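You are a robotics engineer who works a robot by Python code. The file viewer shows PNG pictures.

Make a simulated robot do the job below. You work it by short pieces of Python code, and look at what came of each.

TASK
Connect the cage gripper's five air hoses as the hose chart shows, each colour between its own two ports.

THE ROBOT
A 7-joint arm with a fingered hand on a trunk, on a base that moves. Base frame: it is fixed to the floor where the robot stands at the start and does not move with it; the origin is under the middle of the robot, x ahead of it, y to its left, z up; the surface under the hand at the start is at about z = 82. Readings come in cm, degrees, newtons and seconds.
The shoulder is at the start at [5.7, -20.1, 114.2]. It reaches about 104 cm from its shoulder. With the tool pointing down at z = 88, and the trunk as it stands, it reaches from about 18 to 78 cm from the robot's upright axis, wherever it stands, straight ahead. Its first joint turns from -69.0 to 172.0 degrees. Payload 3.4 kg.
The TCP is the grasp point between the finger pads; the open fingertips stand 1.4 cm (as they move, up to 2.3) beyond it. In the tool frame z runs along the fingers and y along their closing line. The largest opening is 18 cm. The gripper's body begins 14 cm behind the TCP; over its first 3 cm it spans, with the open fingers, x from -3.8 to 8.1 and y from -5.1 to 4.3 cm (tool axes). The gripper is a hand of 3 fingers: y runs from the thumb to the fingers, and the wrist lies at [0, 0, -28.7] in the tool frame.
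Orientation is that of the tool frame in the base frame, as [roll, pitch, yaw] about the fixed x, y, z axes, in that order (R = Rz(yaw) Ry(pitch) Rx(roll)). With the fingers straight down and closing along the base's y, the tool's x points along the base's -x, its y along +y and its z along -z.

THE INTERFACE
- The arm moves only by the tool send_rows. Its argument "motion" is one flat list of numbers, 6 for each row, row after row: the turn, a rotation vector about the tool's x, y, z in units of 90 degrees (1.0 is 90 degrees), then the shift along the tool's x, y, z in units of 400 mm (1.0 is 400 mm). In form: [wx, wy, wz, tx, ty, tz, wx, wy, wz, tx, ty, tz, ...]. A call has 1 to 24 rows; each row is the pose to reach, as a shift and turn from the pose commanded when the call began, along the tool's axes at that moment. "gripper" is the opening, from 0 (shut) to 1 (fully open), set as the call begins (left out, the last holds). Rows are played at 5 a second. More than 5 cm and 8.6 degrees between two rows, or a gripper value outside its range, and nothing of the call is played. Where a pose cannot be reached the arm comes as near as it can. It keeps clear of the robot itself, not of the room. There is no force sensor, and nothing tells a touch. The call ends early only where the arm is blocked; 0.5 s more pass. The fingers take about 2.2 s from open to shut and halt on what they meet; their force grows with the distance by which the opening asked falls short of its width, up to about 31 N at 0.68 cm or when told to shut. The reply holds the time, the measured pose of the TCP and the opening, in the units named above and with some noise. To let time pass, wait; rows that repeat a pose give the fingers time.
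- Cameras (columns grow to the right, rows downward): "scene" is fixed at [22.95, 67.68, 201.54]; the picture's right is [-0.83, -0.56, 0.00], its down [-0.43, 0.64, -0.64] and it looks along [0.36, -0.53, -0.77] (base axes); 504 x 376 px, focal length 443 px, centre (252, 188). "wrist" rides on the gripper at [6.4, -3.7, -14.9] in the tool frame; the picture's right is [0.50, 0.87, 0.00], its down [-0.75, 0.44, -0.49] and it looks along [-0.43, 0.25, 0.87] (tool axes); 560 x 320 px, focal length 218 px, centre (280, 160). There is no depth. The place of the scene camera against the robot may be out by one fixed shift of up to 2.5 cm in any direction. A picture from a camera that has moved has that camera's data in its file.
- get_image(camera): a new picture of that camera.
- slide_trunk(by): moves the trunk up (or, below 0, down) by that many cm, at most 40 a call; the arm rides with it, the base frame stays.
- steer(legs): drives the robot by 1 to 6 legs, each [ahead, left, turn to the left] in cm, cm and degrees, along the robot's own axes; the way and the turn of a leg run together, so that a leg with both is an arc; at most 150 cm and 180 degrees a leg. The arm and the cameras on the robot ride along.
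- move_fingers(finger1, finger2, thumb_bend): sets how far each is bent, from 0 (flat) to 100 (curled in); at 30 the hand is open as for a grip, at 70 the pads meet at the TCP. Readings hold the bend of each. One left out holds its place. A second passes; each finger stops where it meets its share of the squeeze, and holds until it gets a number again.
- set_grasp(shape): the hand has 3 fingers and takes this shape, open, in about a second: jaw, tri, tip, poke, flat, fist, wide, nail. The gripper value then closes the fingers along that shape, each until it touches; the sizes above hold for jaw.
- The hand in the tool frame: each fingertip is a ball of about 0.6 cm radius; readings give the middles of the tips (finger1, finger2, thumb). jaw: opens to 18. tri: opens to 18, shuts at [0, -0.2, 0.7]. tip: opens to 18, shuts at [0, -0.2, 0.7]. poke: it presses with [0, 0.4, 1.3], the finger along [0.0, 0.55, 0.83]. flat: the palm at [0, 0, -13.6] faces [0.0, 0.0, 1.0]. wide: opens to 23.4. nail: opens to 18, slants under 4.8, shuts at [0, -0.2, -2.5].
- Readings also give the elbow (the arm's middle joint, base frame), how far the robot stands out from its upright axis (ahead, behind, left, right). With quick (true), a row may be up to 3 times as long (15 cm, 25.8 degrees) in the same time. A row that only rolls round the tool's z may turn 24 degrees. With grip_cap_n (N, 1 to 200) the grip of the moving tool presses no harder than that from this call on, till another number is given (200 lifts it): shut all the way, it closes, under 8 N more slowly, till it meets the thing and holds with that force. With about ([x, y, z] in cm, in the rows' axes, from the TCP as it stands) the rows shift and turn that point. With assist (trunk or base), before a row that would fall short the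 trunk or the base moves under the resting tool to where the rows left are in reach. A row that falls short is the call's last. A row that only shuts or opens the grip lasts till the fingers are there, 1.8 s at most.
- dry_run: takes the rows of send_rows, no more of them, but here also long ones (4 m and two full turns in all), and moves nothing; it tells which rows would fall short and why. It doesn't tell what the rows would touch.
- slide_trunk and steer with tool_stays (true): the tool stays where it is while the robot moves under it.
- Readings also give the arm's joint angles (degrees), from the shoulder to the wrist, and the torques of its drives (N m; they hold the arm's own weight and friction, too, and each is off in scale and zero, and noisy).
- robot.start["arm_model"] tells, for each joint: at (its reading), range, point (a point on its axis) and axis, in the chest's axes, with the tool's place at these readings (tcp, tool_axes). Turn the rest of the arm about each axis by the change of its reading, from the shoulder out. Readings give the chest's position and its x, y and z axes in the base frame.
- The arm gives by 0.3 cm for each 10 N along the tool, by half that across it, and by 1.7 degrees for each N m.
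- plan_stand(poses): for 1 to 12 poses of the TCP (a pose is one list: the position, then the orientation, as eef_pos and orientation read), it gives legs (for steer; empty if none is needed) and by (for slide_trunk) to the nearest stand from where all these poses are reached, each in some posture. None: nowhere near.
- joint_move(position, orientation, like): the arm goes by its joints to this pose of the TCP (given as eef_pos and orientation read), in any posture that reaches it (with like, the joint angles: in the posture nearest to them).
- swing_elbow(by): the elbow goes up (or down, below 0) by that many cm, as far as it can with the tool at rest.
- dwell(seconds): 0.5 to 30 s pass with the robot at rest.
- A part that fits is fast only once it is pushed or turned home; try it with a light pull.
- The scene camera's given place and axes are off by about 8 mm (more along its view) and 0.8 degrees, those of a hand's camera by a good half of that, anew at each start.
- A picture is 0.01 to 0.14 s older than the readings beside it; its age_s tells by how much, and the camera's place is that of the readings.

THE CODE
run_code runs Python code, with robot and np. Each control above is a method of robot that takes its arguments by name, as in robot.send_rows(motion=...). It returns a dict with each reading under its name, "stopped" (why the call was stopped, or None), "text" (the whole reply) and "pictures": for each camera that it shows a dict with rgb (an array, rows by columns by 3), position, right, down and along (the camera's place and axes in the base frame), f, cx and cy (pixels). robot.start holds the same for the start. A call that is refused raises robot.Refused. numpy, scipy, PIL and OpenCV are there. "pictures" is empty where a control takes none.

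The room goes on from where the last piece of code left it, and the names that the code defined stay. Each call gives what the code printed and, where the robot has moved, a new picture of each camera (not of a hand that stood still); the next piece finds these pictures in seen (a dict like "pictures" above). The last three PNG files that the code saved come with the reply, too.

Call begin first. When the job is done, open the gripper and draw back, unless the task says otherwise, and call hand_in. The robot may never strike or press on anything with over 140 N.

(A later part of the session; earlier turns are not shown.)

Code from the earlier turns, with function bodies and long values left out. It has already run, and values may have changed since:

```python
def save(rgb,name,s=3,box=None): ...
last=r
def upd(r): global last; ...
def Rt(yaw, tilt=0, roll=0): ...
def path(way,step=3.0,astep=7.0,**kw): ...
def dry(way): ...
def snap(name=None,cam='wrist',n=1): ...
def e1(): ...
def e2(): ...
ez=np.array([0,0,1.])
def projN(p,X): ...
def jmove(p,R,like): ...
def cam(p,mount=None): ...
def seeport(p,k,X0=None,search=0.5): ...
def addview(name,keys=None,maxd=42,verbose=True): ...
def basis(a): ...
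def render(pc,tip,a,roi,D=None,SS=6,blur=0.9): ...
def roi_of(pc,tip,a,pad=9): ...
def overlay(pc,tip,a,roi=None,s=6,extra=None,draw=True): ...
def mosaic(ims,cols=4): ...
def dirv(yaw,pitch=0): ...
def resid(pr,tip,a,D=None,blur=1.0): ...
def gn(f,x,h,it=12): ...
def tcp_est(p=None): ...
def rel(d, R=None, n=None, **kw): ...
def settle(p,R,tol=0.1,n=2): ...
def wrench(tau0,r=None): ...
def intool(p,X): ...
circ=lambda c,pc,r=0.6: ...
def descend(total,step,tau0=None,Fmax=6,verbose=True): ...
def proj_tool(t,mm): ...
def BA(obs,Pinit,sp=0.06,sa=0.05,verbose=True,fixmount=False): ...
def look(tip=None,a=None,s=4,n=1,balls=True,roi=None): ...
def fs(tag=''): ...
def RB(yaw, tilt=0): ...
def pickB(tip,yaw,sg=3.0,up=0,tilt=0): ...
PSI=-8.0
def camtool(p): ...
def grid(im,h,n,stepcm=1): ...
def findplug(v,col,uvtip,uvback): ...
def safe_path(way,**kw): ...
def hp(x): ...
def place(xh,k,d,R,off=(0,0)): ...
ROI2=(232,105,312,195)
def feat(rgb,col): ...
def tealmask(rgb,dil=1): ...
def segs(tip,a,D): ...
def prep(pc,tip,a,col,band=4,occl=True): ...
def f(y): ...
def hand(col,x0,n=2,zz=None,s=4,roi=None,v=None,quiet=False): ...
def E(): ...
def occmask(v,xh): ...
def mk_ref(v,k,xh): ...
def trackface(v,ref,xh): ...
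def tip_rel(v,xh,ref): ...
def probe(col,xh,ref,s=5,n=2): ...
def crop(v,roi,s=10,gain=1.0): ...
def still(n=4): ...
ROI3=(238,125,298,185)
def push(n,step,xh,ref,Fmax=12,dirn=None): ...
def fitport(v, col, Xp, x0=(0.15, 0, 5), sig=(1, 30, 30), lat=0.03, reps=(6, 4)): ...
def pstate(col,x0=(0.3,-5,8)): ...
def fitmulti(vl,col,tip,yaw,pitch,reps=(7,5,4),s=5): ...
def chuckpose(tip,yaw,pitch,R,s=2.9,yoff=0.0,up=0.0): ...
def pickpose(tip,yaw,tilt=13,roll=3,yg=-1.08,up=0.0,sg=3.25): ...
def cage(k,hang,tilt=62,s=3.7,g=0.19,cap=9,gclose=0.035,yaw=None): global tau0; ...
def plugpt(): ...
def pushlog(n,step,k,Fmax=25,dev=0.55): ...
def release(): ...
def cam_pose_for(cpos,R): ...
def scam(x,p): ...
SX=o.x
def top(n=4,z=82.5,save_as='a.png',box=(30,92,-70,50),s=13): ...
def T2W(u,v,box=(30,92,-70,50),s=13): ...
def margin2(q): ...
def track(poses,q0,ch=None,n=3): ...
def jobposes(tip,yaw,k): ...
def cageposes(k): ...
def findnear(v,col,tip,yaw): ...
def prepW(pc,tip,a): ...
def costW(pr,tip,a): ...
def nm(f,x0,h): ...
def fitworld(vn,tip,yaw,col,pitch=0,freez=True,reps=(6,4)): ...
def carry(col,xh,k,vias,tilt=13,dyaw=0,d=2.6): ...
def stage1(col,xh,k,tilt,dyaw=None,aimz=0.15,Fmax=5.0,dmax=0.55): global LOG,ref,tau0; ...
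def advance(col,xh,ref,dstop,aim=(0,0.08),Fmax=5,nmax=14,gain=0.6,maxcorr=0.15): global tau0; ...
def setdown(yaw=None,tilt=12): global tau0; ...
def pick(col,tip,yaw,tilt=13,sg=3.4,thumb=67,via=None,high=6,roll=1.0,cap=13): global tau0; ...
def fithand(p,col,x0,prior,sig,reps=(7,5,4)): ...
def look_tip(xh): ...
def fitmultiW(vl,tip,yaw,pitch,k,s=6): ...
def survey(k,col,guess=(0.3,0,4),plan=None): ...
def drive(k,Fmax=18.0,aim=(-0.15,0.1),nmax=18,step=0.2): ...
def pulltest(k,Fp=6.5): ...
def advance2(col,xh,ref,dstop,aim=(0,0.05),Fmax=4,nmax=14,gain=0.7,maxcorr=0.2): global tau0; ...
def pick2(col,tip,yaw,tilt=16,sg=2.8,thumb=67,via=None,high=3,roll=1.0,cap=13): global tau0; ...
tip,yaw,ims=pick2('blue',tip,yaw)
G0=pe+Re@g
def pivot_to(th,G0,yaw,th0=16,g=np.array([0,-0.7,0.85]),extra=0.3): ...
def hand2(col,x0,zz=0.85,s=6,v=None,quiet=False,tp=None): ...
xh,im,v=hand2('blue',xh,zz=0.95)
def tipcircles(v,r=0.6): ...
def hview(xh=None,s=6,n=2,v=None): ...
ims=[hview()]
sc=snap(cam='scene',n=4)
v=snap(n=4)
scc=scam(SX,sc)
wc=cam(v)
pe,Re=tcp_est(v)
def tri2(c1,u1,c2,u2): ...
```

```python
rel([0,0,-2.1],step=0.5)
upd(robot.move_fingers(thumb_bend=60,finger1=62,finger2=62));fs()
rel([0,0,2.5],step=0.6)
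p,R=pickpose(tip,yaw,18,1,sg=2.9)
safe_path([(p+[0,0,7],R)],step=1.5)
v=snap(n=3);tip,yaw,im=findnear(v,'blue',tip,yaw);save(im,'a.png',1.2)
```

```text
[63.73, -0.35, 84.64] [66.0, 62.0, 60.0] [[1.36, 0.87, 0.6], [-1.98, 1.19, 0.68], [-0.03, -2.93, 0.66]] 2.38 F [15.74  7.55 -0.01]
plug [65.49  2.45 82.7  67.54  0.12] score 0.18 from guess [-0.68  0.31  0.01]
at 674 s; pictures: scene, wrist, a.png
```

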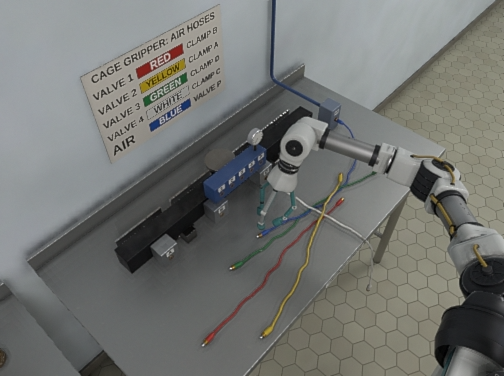

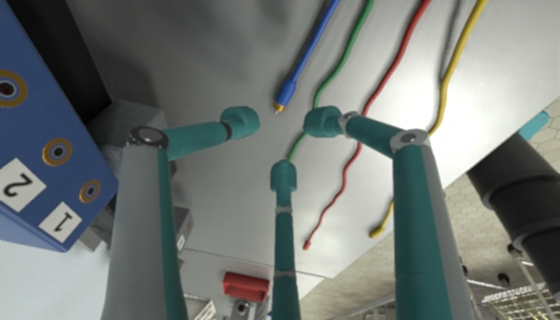

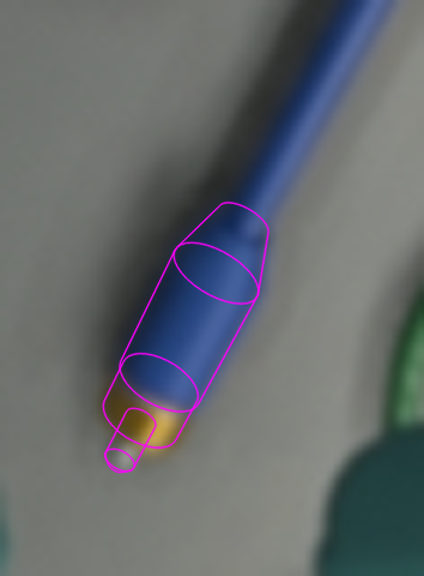

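```python
tip,yaw,ims=pick2('blue',tip,yaw,tilt=20,sg=2.95,roll=0,cap=16)
ims=[hview(s=5)]
rel([0,0,0.3],step=0.3);upd(robot.move_fingers(thumb_bend=67));fs();ims.append(hview(s=5))
upd(robot.move_fingers(thumb_bend=68));fs();ims.append(hview(s=5))
rel([0,0,1.0],step=0.4);fs();xh,im,v=hand2('blue',[-0.4,0.9,2.9,0,20],zz=0.95);ims.append(hview(xh,s=5,v=v))
save(mosaic(ims,4),'a.png',1.1)
```

```text
refit [65.53  2.4  82.69 66.99 -0.13] res 0.052 moved [ 0.04 -0.06 -0.01]
touch z 83.46 nominal 83.69 F [-0.6 -0.3  4.9] plug in tool [-0.2  -1.11  0.89]
 [63.35, -0.32, 83.62] [69.0, 69.0, 66.0] [[0.59, 0.7, 0.73], [-0.52, 0.48, 0.69], [0.03, -1.55, 0.81]] 0.74 F [ 2.97 -0.6   5.19]
 [63.1, -0.33, 83.76] [68.0, 69.0, 67.0] [[0.68, 0.78, 0.83], [-0.67, 0.6, 0.75], [-0.03, -1.47, 0.71]] 0.87 F [2.19 0.44 1.15]
 [63.1, -0.32, 83.76] [68.0, 69.0, 68.0] [[0.75, 0.78, 0.79], [-0.72, 0.6, 0.81], [-0.12, -1.38, 0.8]] 0.87 F [1.54 0.6  1.64]
 [63.16, -0.32, 84.62] [65.0, 68.0, 67.0] [[1.33, 0.92, 1.06], [-0.69, 0.73, 0.85], [0.04, -1.25, 0.68]] 1.06 F [-0.49 -0.03 -1.04]
hand [ -0.09   0.96   2.95 -10.51  24.94   4.93] res 0.077 | world tip [65.02  2.49 83.43] yaw 56.3 pitch -4.8
at 692 s; pictures: scene, wrist, a.png
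```

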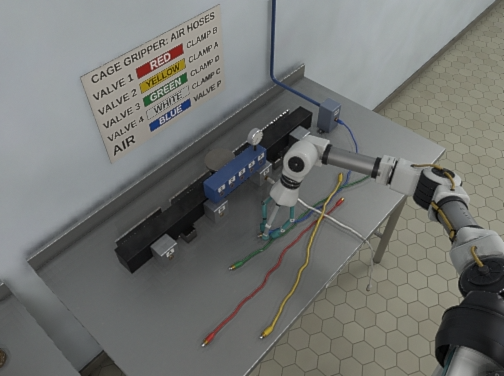

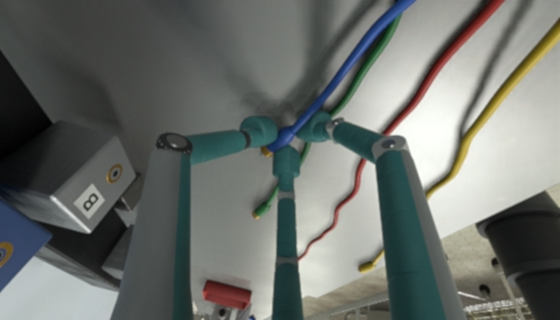

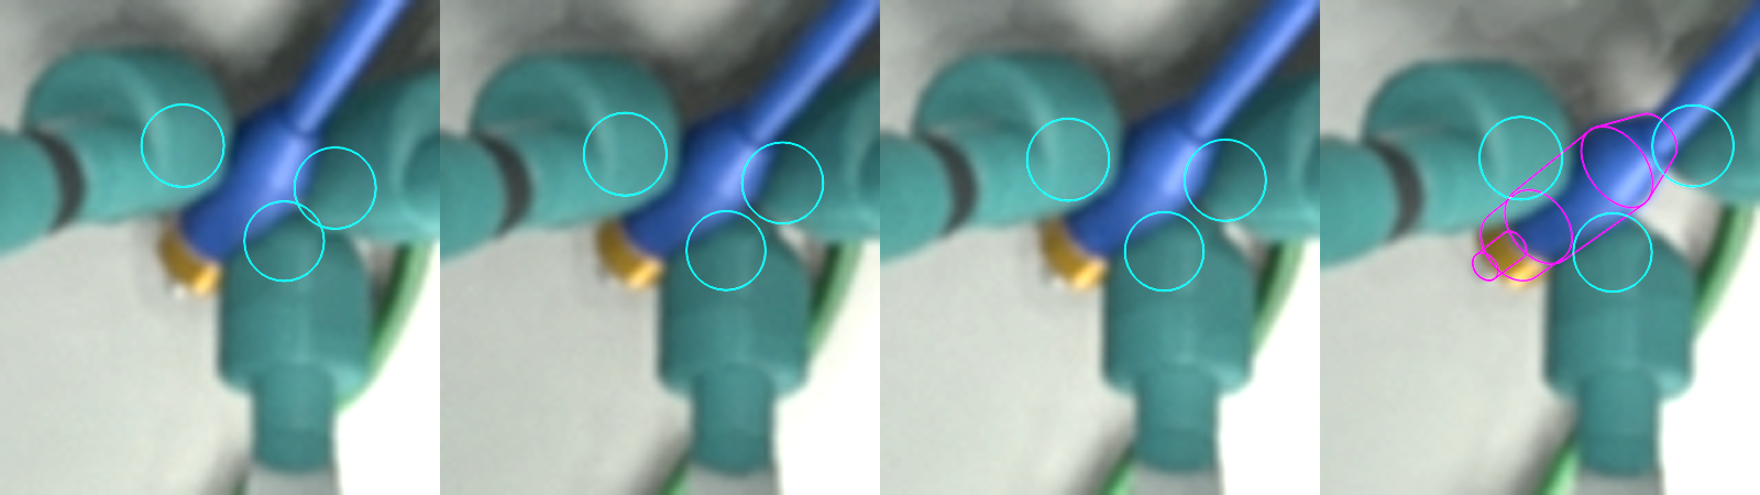

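```python
ims=[]
upd(robot.move_fingers(finger1=68));fs();ims.append(hview(s=5))
upd(robot.move_fingers(finger1=69));fs();ims.append(hview(s=5))
upd(robot.move_fingers(finger1=70));fs();ims.append(hview(s=5))
upd(robot.dwell(seconds=1.0));fs();xh,im,v=hand2('blue',xh,zz=0.95);ims.append(hview(xh,s=5,v=v))
save(mosaic(ims,4),'a.png',1.1);print(last['text'])
```

```text
[63.17, -0.3, 84.62] [67.0, 68.0, 68.0] [[0.93, 0.72, 0.8], [-0.94, 0.52, 0.93], [-0.02, -1.38, 0.99]] 0.8 F [ 0.74  0.11 -1.14]
 [63.16, -0.31, 84.62] [67.0, 68.0, 66.0] [[1.01, 0.57, 0.9], [-0.94, 0.52, 0.93], [0.03, -1.3, 0.74]] 0.75 F [ 0.66  0.05 -1.45]
 [63.16, -0.31, 84.62] [69.0, 67.0, 68.0] [[0.75, 0.6, 0.78], [-1.14, 0.5, 0.89], [0.02, -1.57, 0.96]] 0.71 F [ 0.43  0.16 -1.27]
 [63.16, -0.31, 84.62] [69.0, 67.0, 68.0] [[0.75, 0.6, 0.78], [-1.14, 0.5, 0.89], [0.02, -1.57, 0.96]] 0.71 F [ 1.14  0.   -1.55]
hand [-0.21  0.92  3.31 -9.34 33.96  6.89] res 0.070 | world tip [65.23  2.7  82.93] yaw 57.3 pitch -13.7
t: 696.1
eef_pos: [63.16, -0.31, 84.62]
orientation: [-179.9, 20.2, -113.0]
grip_width: 0.71
shape: fingers
bend: [69.0, 67.0, 68.0]
fingertips: [[0.75, 0.6, 0.78], [-1.14, 0.5, 0.89], [0.02, -1.57, 0.96]]
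joint angles: [48.1, 58.1, -47.8, 76.1, -94.7, 77.2, 30.8]
joint torques: [19.02, 10.09, 10.19, 3.49, 1.07, -0.14, 0.13]
elbow: [24.47, -17.89, 112.24]
trunk travel left (down, up): [-37.0, 17.2]
robot x, y, heading: [4.47, 33.32, -0.2]
stands out: [64.7, 27.5, 26.7, 60.1]
chest position: [5.3, 32.64, 126.38]
chest axes: [[0.9996, -0.0023, -0.0292], [0.0024, 1.0, 0.0057], [0.0292, -0.0058, 0.9996]]
at 696 s; pictures: scene, wrist, a.png
```

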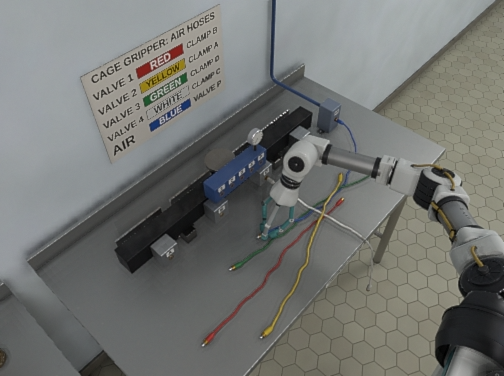

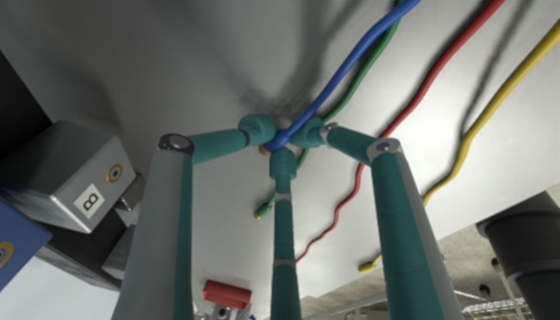

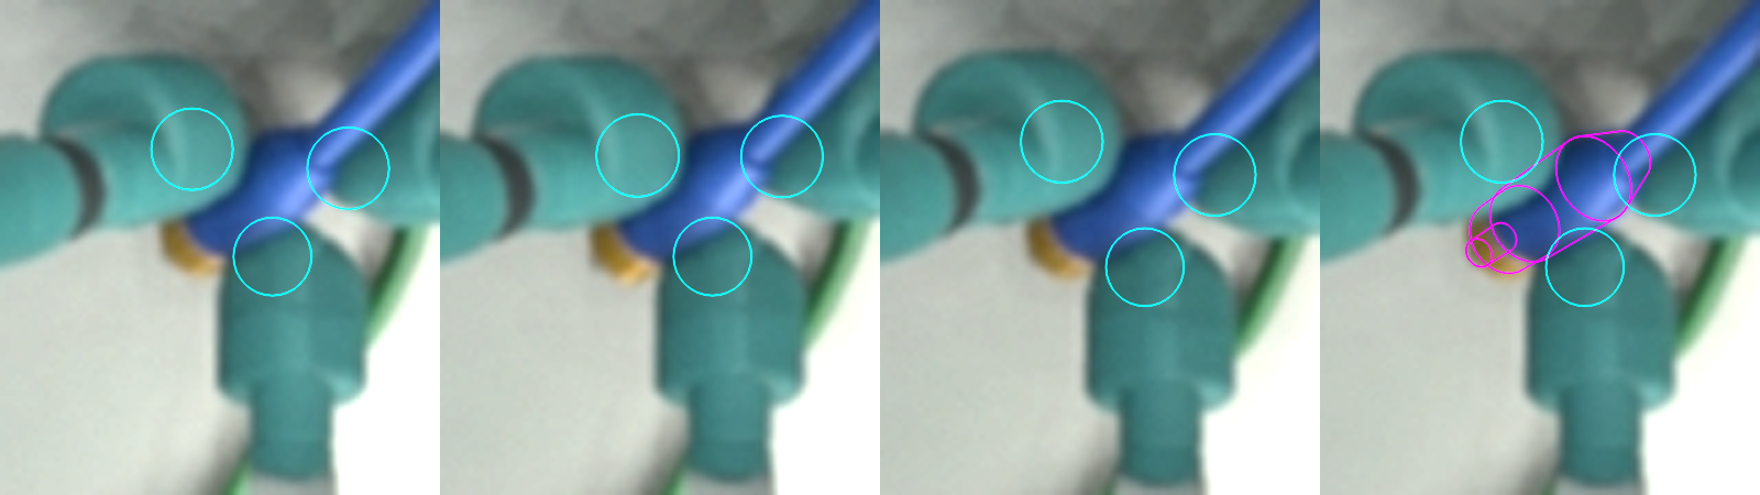

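```python
pe,Re=tcp_est();ims=[]
for w in [(pe+[0,0,1.5],Rt(yaw,28)),(pe+[0,-0.5,5],Rt(yaw-3,33)),(np.array([63,-6,93.]),Rt(42,33))]:
    path([w],step=0.8,astep=3);fs()
    if last['grip_width']<0.5: raise RuntimeError('lost')
    xh,im,v=hand2('blue',xh,zz=0.9);ims.append(hview(xh,s=5,v=v))
R=Rt(PSI-xh[3],xh[4]);p,_=place(xh,'P',5.6,R)
print(p,dry([(np.array([65,-11,96.]),Rt(16,32)),(p,R),place(xh,'P',-0.5,R)]))
for w in [(np.array([65,-11,96.]),Rt(16,32)),(p,R)]:
    path([w],step=0.8,astep=3);fs()
    if last['grip_width']<0.5: raise RuntimeError('lost')
xh,im,v=hand2('blue',xh,zz=0.9);ims.append(hview(xh,s=5,v=v))
save(mosaic(ims,4),'a.png',1.1)
```

```text
[63.16, -0.18, 86.02] [69.0, 67.0, 68.0] [[0.75, 0.6, 0.78], [-1.14, 0.5, 0.89], [0.02, -1.57, 0.96]] 0.71 F [ 2.66  0.98 -1.75]
hand [-0.18  0.95  3.44 -7.88 36.34  4.21] res 0.075 | world tip [65.24  3.09 84.67] yaw 59.0 pitch -8.4
 [63.17, -0.68, 89.55] [69.0, 67.0, 68.0] [[0.75, 0.6, 0.78], [-1.14, 0.5, 0.89], [0.02, -1.57, 0.96]] 0.7 F [ 3.37  2.61 -1.7 ]
hand [-0.19  0.91  3.36 -7.21 36.1   6.55] res 0.083 | world tip [65.43  2.55 88.64] yaw 56.9 pitch -3.0
 [63.04, -6.05, 93.17] [69.0, 67.0, 68.0] [[0.75, 0.6, 0.78], [-1.14, 0.5, 0.89], [0.02, -1.57, 0.96]] 0.7 F [ 8.94  6.28 -2.5 ]
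hand [-0.16  1.02  3.5  -8.5  34.76  3.7 ] res 0.065 | world tip [66.43 -3.86 92.13] yaw 33.5 pitch -1.6
[ 65.99 -13.44  96.28] every row is in reach
fingertips at the last pose, as now bent (base frame): [[71.8, -13.7, 95.1], [73.4, -13.8, 96.0], [72.5, -15.8, 95.4]]
 [64.95, -11.06, 95.86] [69.0, 67.0, 68.0] [[0.75, 0.6, 0.78], [-1.14, 0.5, 0.89], [0.02, -1.57, 0.96]] 0.7 F [ 4.71  4.92 -0.29]
 [65.97, -13.51, 96.25] [69.0, 67.0, 68.0] [[0.75, 0.6, 0.78], [-1.14, 0.5, 0.89], [0.02, -1.57, 0.96]] 0.7 F [ 6.62  4.33 -0.41]
hand [ -0.08   1.06   3.29 -13.07  22.74  20.25] res 0.087 | world tip [ 69.7  -14.33  96.13] yaw -12.8 pitch 11.7
at 705 s; pictures: scene, wrist, a.png
```

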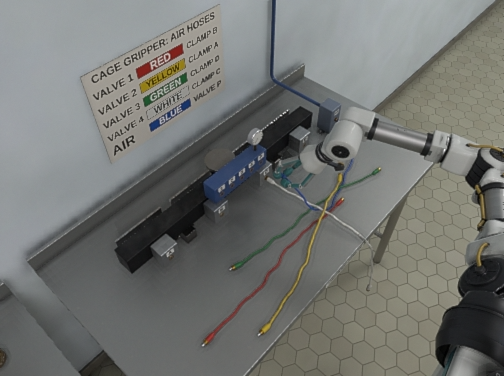

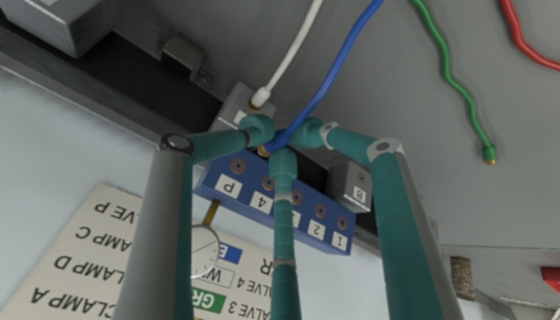

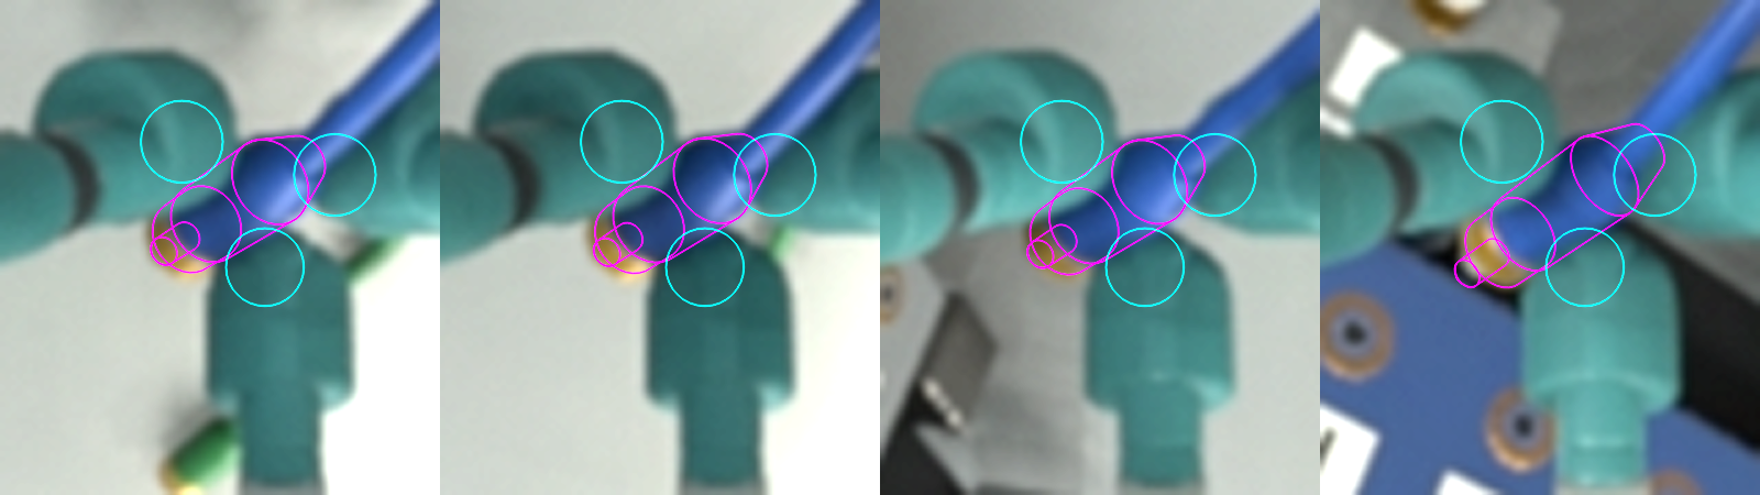

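```python
xg=np.array([-0.17,0.97,3.45,-8.0,35.3,5])
v=snap(n=5)
x2,sd=fithand(v,'blue',xg,xg,[0.5,0.01,0.05,20,25]);print(x2,sd)
ROI4=(250,112,305,167)
ims=[np.clip(overlay(camtool(v),*hp(x),ROI4,s=11,draw=d).astype(float)*1.4,0,255).astype(np.uint8) for x,d in ((xg,False),(xg,True),(x2,True))]
save(mosaic(ims,3),'a.png',1)
```

```text
[-0.13  0.97  3.38 -9.64 29.52 13.68] 0.07971273098558267
at 705 s; pictures: a.png
```

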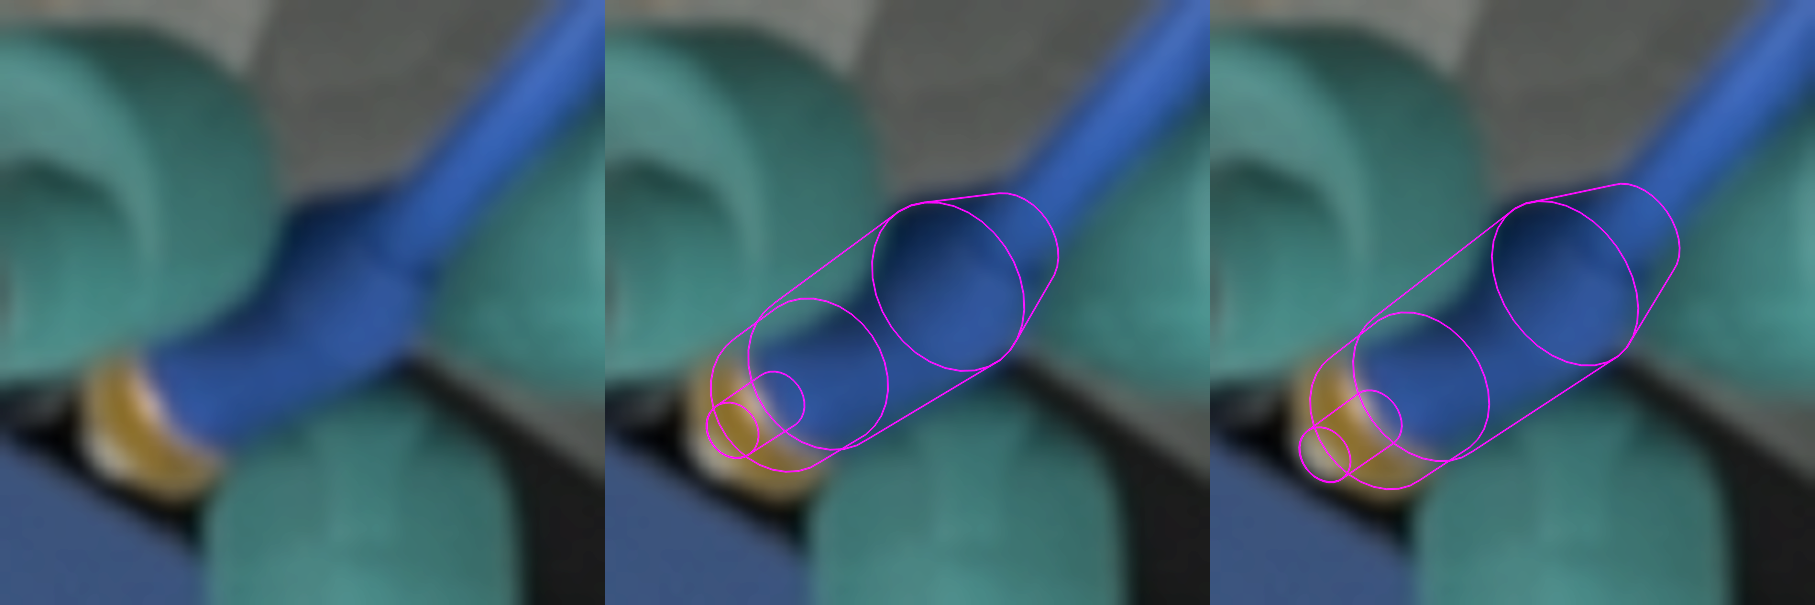

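```python
def tip_to_px(xh,uv,v):
    ct=camtool(v);x=np.array(xh,float)
    def f(d):
        y=x.copy();y[3:5]+=d;return projN(ct,hp(y)[0][None])[0]-np.array(uv)
    d,r=gn(f,np.zeros(2),[.5,.5]);x[3:5]+=d;return x
xh=tip_to_px(x2,(259.6,153.8),v);print(xh,hp(xh))
R=Rt(PSI-xh[3],xh[4]);p,R=place(xh,'P',2.6,R);safe_path([(p,R)],step=0.6,astep=2.5);fs()
v=snap(n=5)
def zoom(v,xs=(),roi=ROI4,s=11,gain=1.4,extra=None):
    out=[overlay(camtool(v),*hp([0,0,3,0,0]),roi,s=s,draw=False)]+[overlay(camtool(v),*hp(x),roi,s=s,extra=extra) for x in xs]
    return [np.clip(i.astype(float)*gain,0,255).astype(np.uint8) for i in out]
save(mosaic(zoom(v,[xh],(235,112,305,182)),2),'a.png',1);print(seeport(v,'P',search=0.4))
```

```text
[-0.13  0.97  3.38 -9.98 29.28 13.68] (array([-2.9 , -0.71,  2.6 ]), array([-0.86, -0.17,  0.48]))
 [69.21, -13.67, 96.3] [69.0, 67.0, 68.0] [[0.75, 0.6, 0.78], [-1.14, 0.5, 0.89], [0.02, -1.57, 0.96]] 0.69 F [ 0.77  2.01 -0.18]
{'uv': array([245.3 , 162.93]), 'X': array([ 75.57, -14.94,  95.56]), 'cost': np.float64(0.07526039576185763), 'teal': np.float64(0.0), 'dark': np.float64(0.4930619687672777), 'dist': np.float64(22.586789356589332), 'off': array([-0.08,  0.12])}
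at 707 s; pictures: scene, wrist, a.png
```

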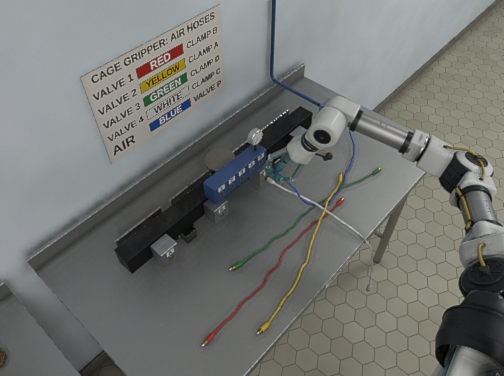

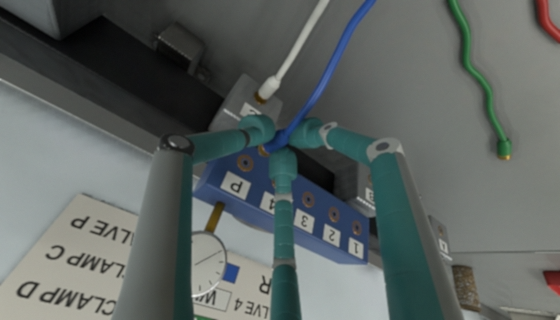

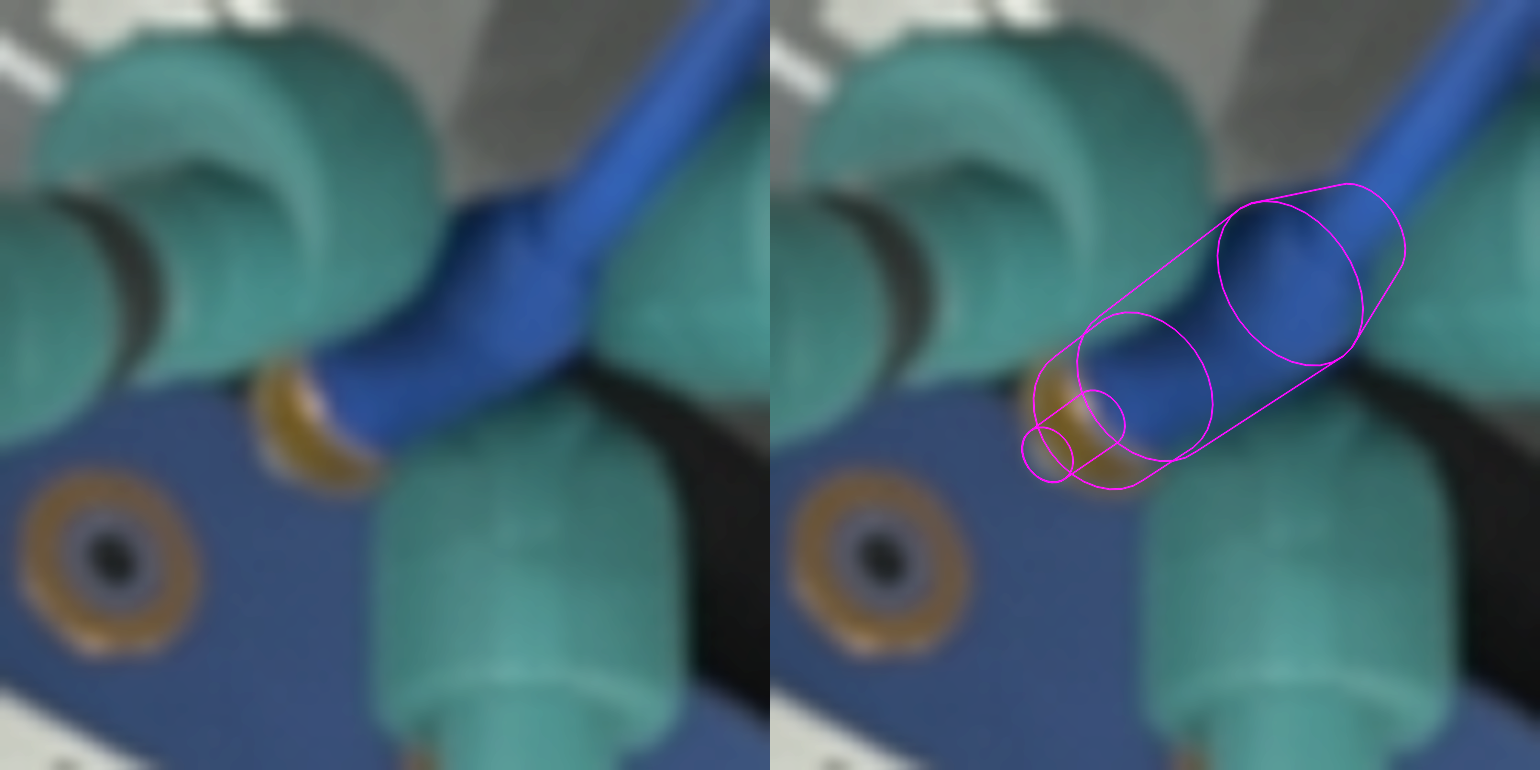

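```python
LOG=[];ref=mk_ref(v,'P',xh)
rel(0.4*e1());tau0=last['joint torques']
ims=advance('blue',xh,ref,0.6,aim=(0,0.02),nmax=18,Fmax=5)
save(mosaic(ims[-8:]),'a.png',1)
```

```text
tip [-2.29  0.11 -0.03] q 0.08 F [0. 0. 0.] [ 0.75  0.6   0.78 -1.14  0.5   0.89  0.02 -1.57  0.96]
tip [-1.78  0.08 -0.05] q 0.13 F [-0.2 -0.2  0.2] [ 0.75  0.6   0.78 -1.14  0.5   0.89  0.02 -1.57  0.96]
tip [-1.42 -0.04  0.08] q 0.15 F [-0.3 -0.1  0.3] [ 0.75  0.6   0.78 -1.14  0.5   0.89  0.02 -1.57  0.96]
tip [-1.08 -0.08  0.06] q 0.19 F [ 0.3 -0.3 -0.3] [ 0.57  0.72  0.84 -1.14  0.5   0.89  0.02 -1.57  0.96]
tip [-0.79  0.04 -0.01] q 0.22 F [ 0.2 -0.3 -0.4] [ 0.57  0.72  0.84 -1.14  0.5   0.89  0.02 -1.57  0.96]
tip [-0.74 -0.1   0.03] q 0.23 F [-0.5 -0.2 -0.2] [ 0.57  0.72  0.84 -1.14  0.5   0.89  0.02 -1.57  0.96]
tip [-0.4   0.06 -0.03] q 0.30 F [-0.1 -0.1 -0.2] [ 0.57  0.72  0.84 -1.14  0.5   0.89  0.02 -1.57  0.96]
tip [-0.26 -0.01  0.01] q 0.35 F [-0.7 -0.4 -0.2] [ 0.57  0.72  0.84 -1.14  0.5   0.89  0.02 -1.57  0.96]
tip [-0.05  0.03  0.07] q 0.45 F [-0.5 -0.5 -0. ] [ 0.57  0.72  0.84 -1.14  0.5   0.89  0.02 -1.57  0.96]
tip [ 0.05  0.05 -0.02] q 0.45 F [-1.9 -1.  -0.2] [ 0.52  0.42  0.75 -1.1   0.45  0.7  -0.05 -1.73  0.77]
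tip [ 0.23  0.05 -0.04] q 0.46 F [-4.8 -1.2 -0.1] [ 0.65  0.73  0.81 -1.13  0.57  0.83  0.06 -1.41  0.82]
tip [ 0.25 -0.03  0.04] q 0.48 F [-4.5 -1.7 -1.1] [ 0.65  0.73  0.81 -1.13  0.57  0.83  0.   -1.37  0.74]
tip [ 0.36 -0.09  0.06] q 0.49 F [-7.5 -1.5 -0.6] [ 0.79  0.78  0.85 -0.96  0.6   0.74  0.   -1.37  0.74]
at 716 s; pictures: scene, wrist, a.png
```

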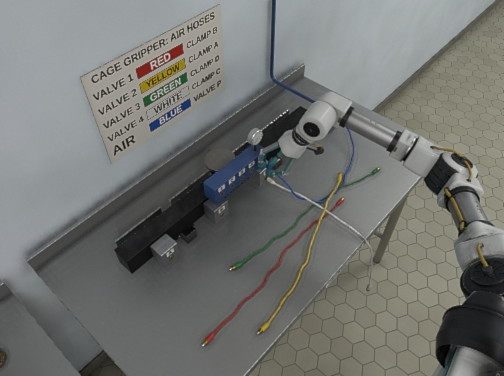

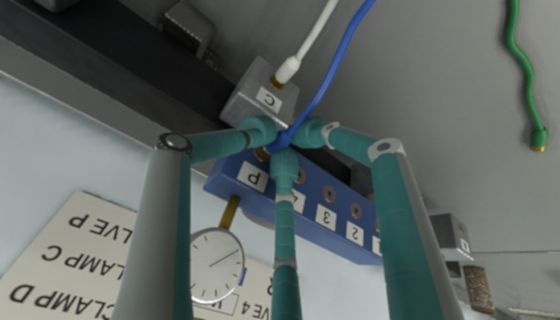

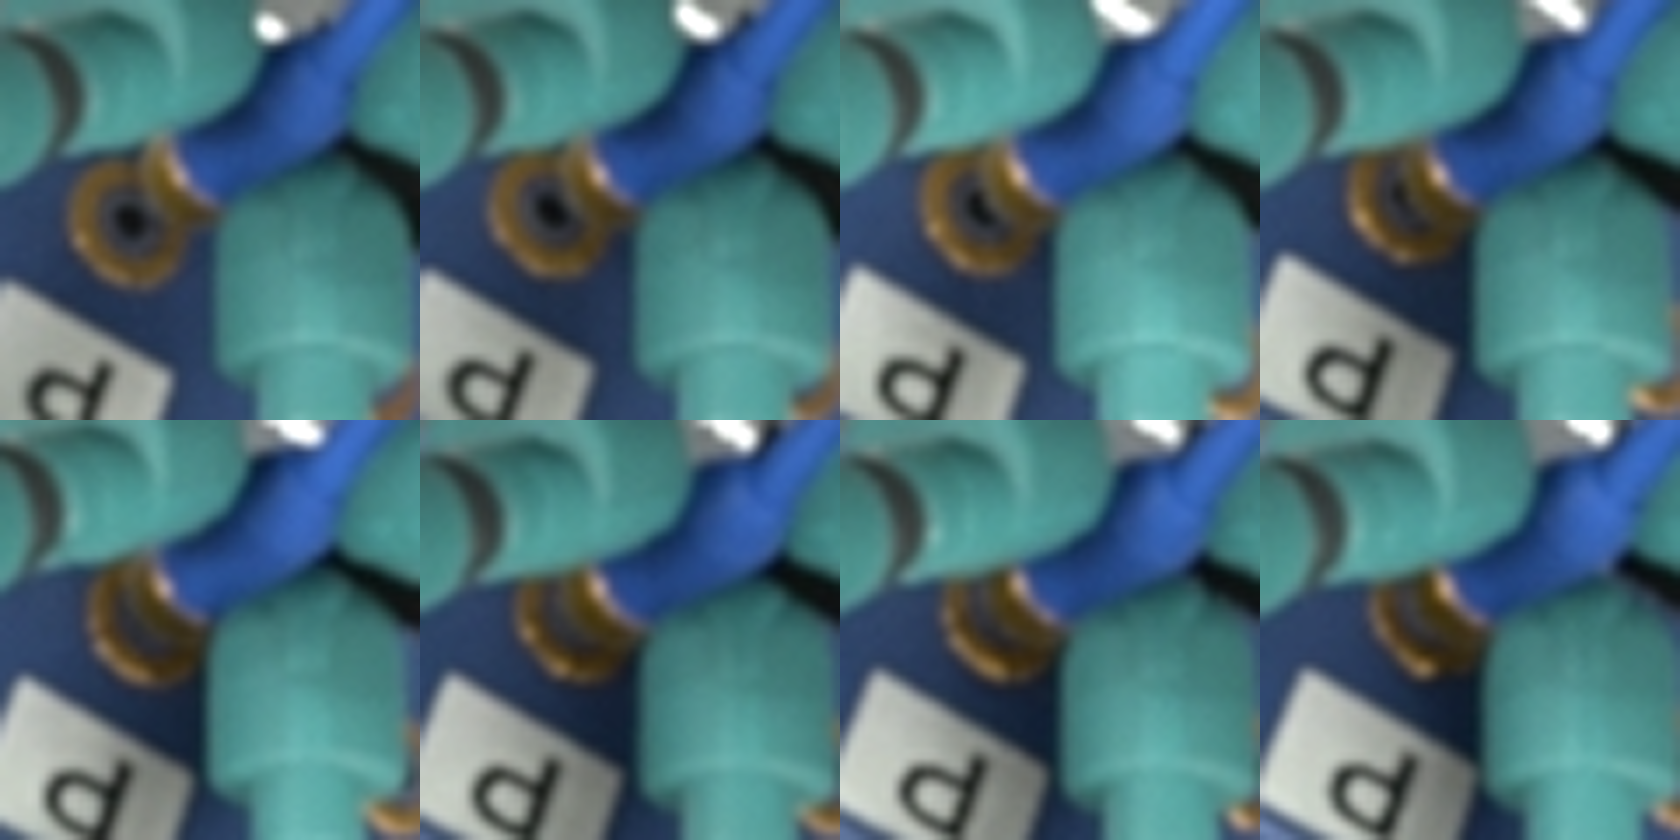

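```python
def depth_view(k,xh,ref,ds=(0,0.2,0.4,0.6),v=None,roi=(243,128,285,170),s=11):
    v=v or snap(n=5);pc=cam(v);Xp,q=trackface(v,ref,xh);pe,Re=tcp_est(v);w=Re@hp(xh)[1]
    th=np.linspace(0,2*np.pi,30);ring=lambda r:Xp+r*(np.cos(th)[:,None]*e2()+np.sin(th)[:,None]*ez)
    ims=[overlay(pc,Xp,w,roi,s=s,draw=False)]+[overlay(pc,Xp+e1()*d,w,roi,s=s,extra=[ring(0.85),ring(0.05)]) for d in ds]
    return [np.clip(i.astype(float)*1.7,0,255).astype(np.uint8) for i in ims]
save(mosaic(depth_view('P',xh,ref,ds=(0,0.2,0.4))+depth_view('P',xh,ref,ds=(-0.26,0,0.2),v=LOG[-6]),4),'a.png',1)
```

```text
at 716 s; pictures: a.png
```

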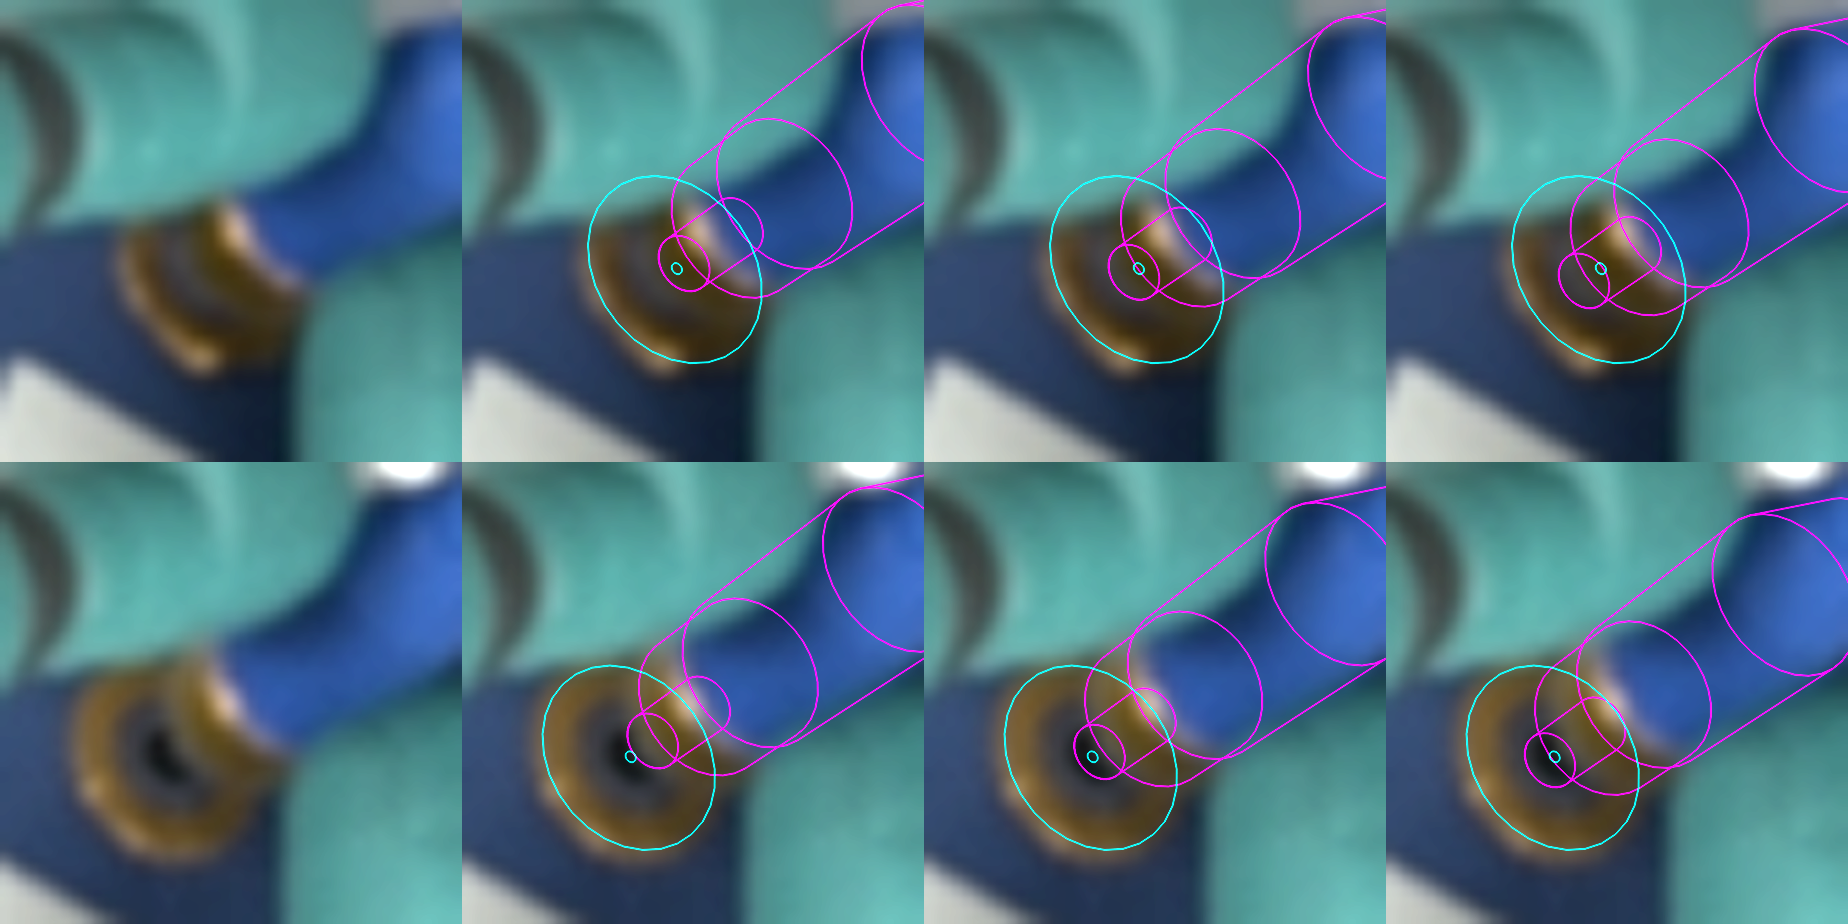

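```python
def pushon(xh,ref,Fmax=12,n=6,step=0.15,aim=(0,0.05),slip=0.45):
    ims=[];t0=np.array(last['fingertips'])
    for i in range(n):
        v=snap(n=2);d,w,q=tip_rel(v,xh,ref);F=E()@wrench(tau0)
        print('tip',d,'q %.2f'%q,'F',F.round(1),np.array(last['fingertips']).ravel());ims.append(crop(v,ROI3,7,1.6));LOG.append(v)
        if F[0]<-Fmax or np.abs(np.array(last['fingertips'])-t0).max()>slip or i==n-1: break
        e=np.array(aim)-d[1:];c=np.clip(0.5*e,-0.1,0.1);c[np.abs(e)<0.05]=0
        rel(E().T@np.r_[step,c])
    return ims
ims=pushon(xh,ref,Fmax=12,n=6)
save(mosaic(ims[-8:]),'a.png',1)
```

```text
tip [ 0.36 -0.09  0.06] q 0.49 F [-7.5 -1.5 -0.6] [ 0.79  0.78  0.85 -0.96  0.6   0.74  0.   -1.37  0.74]
tip [ 0.61 -0.01  0.02] q 0.51 F [-9.6 -2.1 -0.4] [ 0.79  0.78  0.85 -0.92  0.67  0.83  0.05 -1.3   0.71]
tip [ 0.69  0.02 -0.03] q 0.49 F [-10.6  -2.2  -0.7] [ 0.79  0.78  0.85 -0.92  0.67  0.83  0.05 -1.3   0.71]
tip [ 0.74 -0.05  0.07] q 0.50 F [-11.9  -2.6  -0.6] [ 0.94  0.9   0.88 -0.92  0.67  0.83 -0.06 -1.23  0.76]
tip [ 0.99  0.06 -0.02] q 0.48 F [-13.1  -2.7  -0.3] [ 1.01  0.89  0.86 -0.94  0.55  0.73 -0.06 -1.23  0.76]
at 718 s; pictures: scene, wrist, a.png
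```

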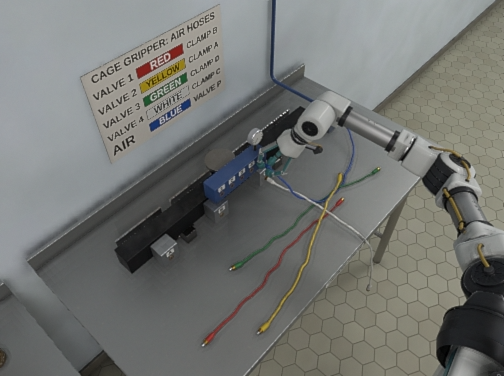

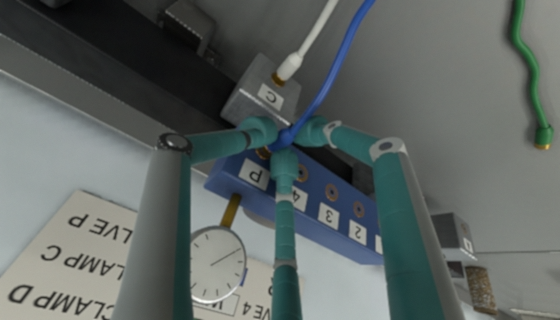

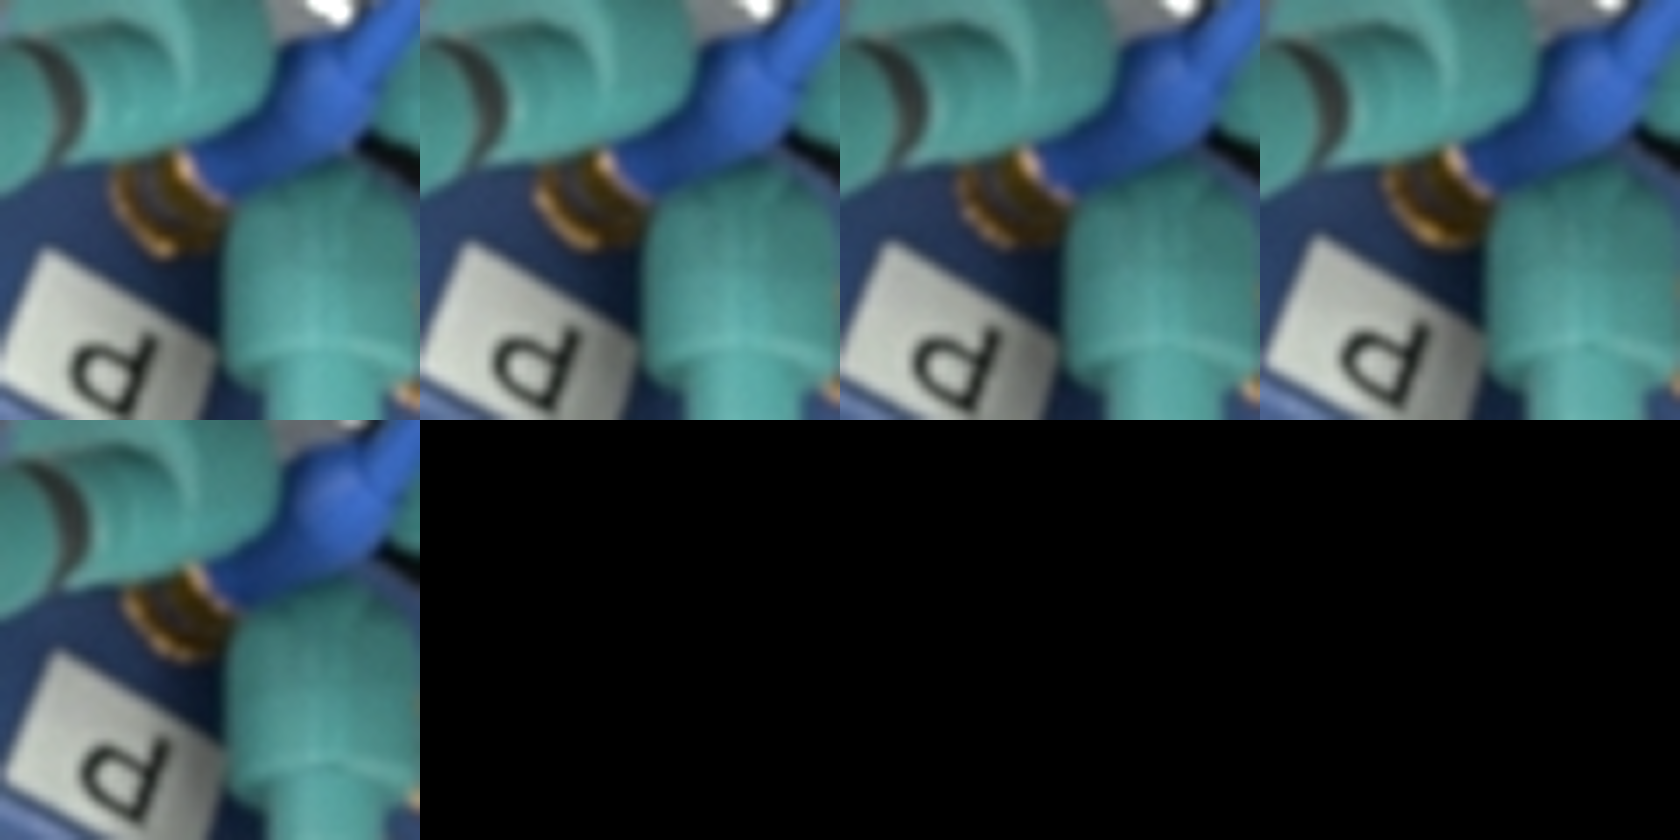

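```python
ims=pushon(xh,ref,Fmax=17.5,n=6,step=0.15)
save(mosaic(ims[-8:]),'a.png',1)
save(mosaic(depth_view('P',xh,ref,ds=(0.3,0.55,0.8)),4),'b.png',1)
```

```text
tip [ 0.99  0.06 -0.02] q 0.48 F [-13.1  -2.7  -0.3] [ 1.01  0.89  0.86 -0.94  0.55  0.73 -0.06 -1.23  0.76]
tip [ 0.93 -0.02  0.04] q 0.48 F [-13.4  -2.8  -0.5] [ 1.01  0.89  0.86 -0.94  0.55  0.73 -0.06 -1.23  0.76]
tip [ 1.42  0.05 -0.01] q 0.38 F [-11.1  -3.3  -0.5] [ 1.09  0.93  0.94 -0.94  0.55  0.73 -0.06 -1.23  0.76]
tip [ 1.39 -0.05  0.06] q 0.36 F [-12.9  -3.4  -0. ] [ 1.09  0.93  0.94 -0.94  0.55  0.73 -0.06 -1.23  0.76]
tip [ 1.4  -0.08  0.07] q 0.34 F [-12.7  -3.5  -0.5] [ 1.13  0.95  0.97 -0.94  0.55  0.73 -0.06 -1.23  0.76]
tip [ 1.5  -0.07  0.12] q 0.31 F [-13.4  -4.5  -0.5] [ 1.25  0.86  1.02 -0.94  0.55  0.73 -0.06 -1.23  0.76]
at 721 s; pictures: scene, wrist, a.png, b.png
```

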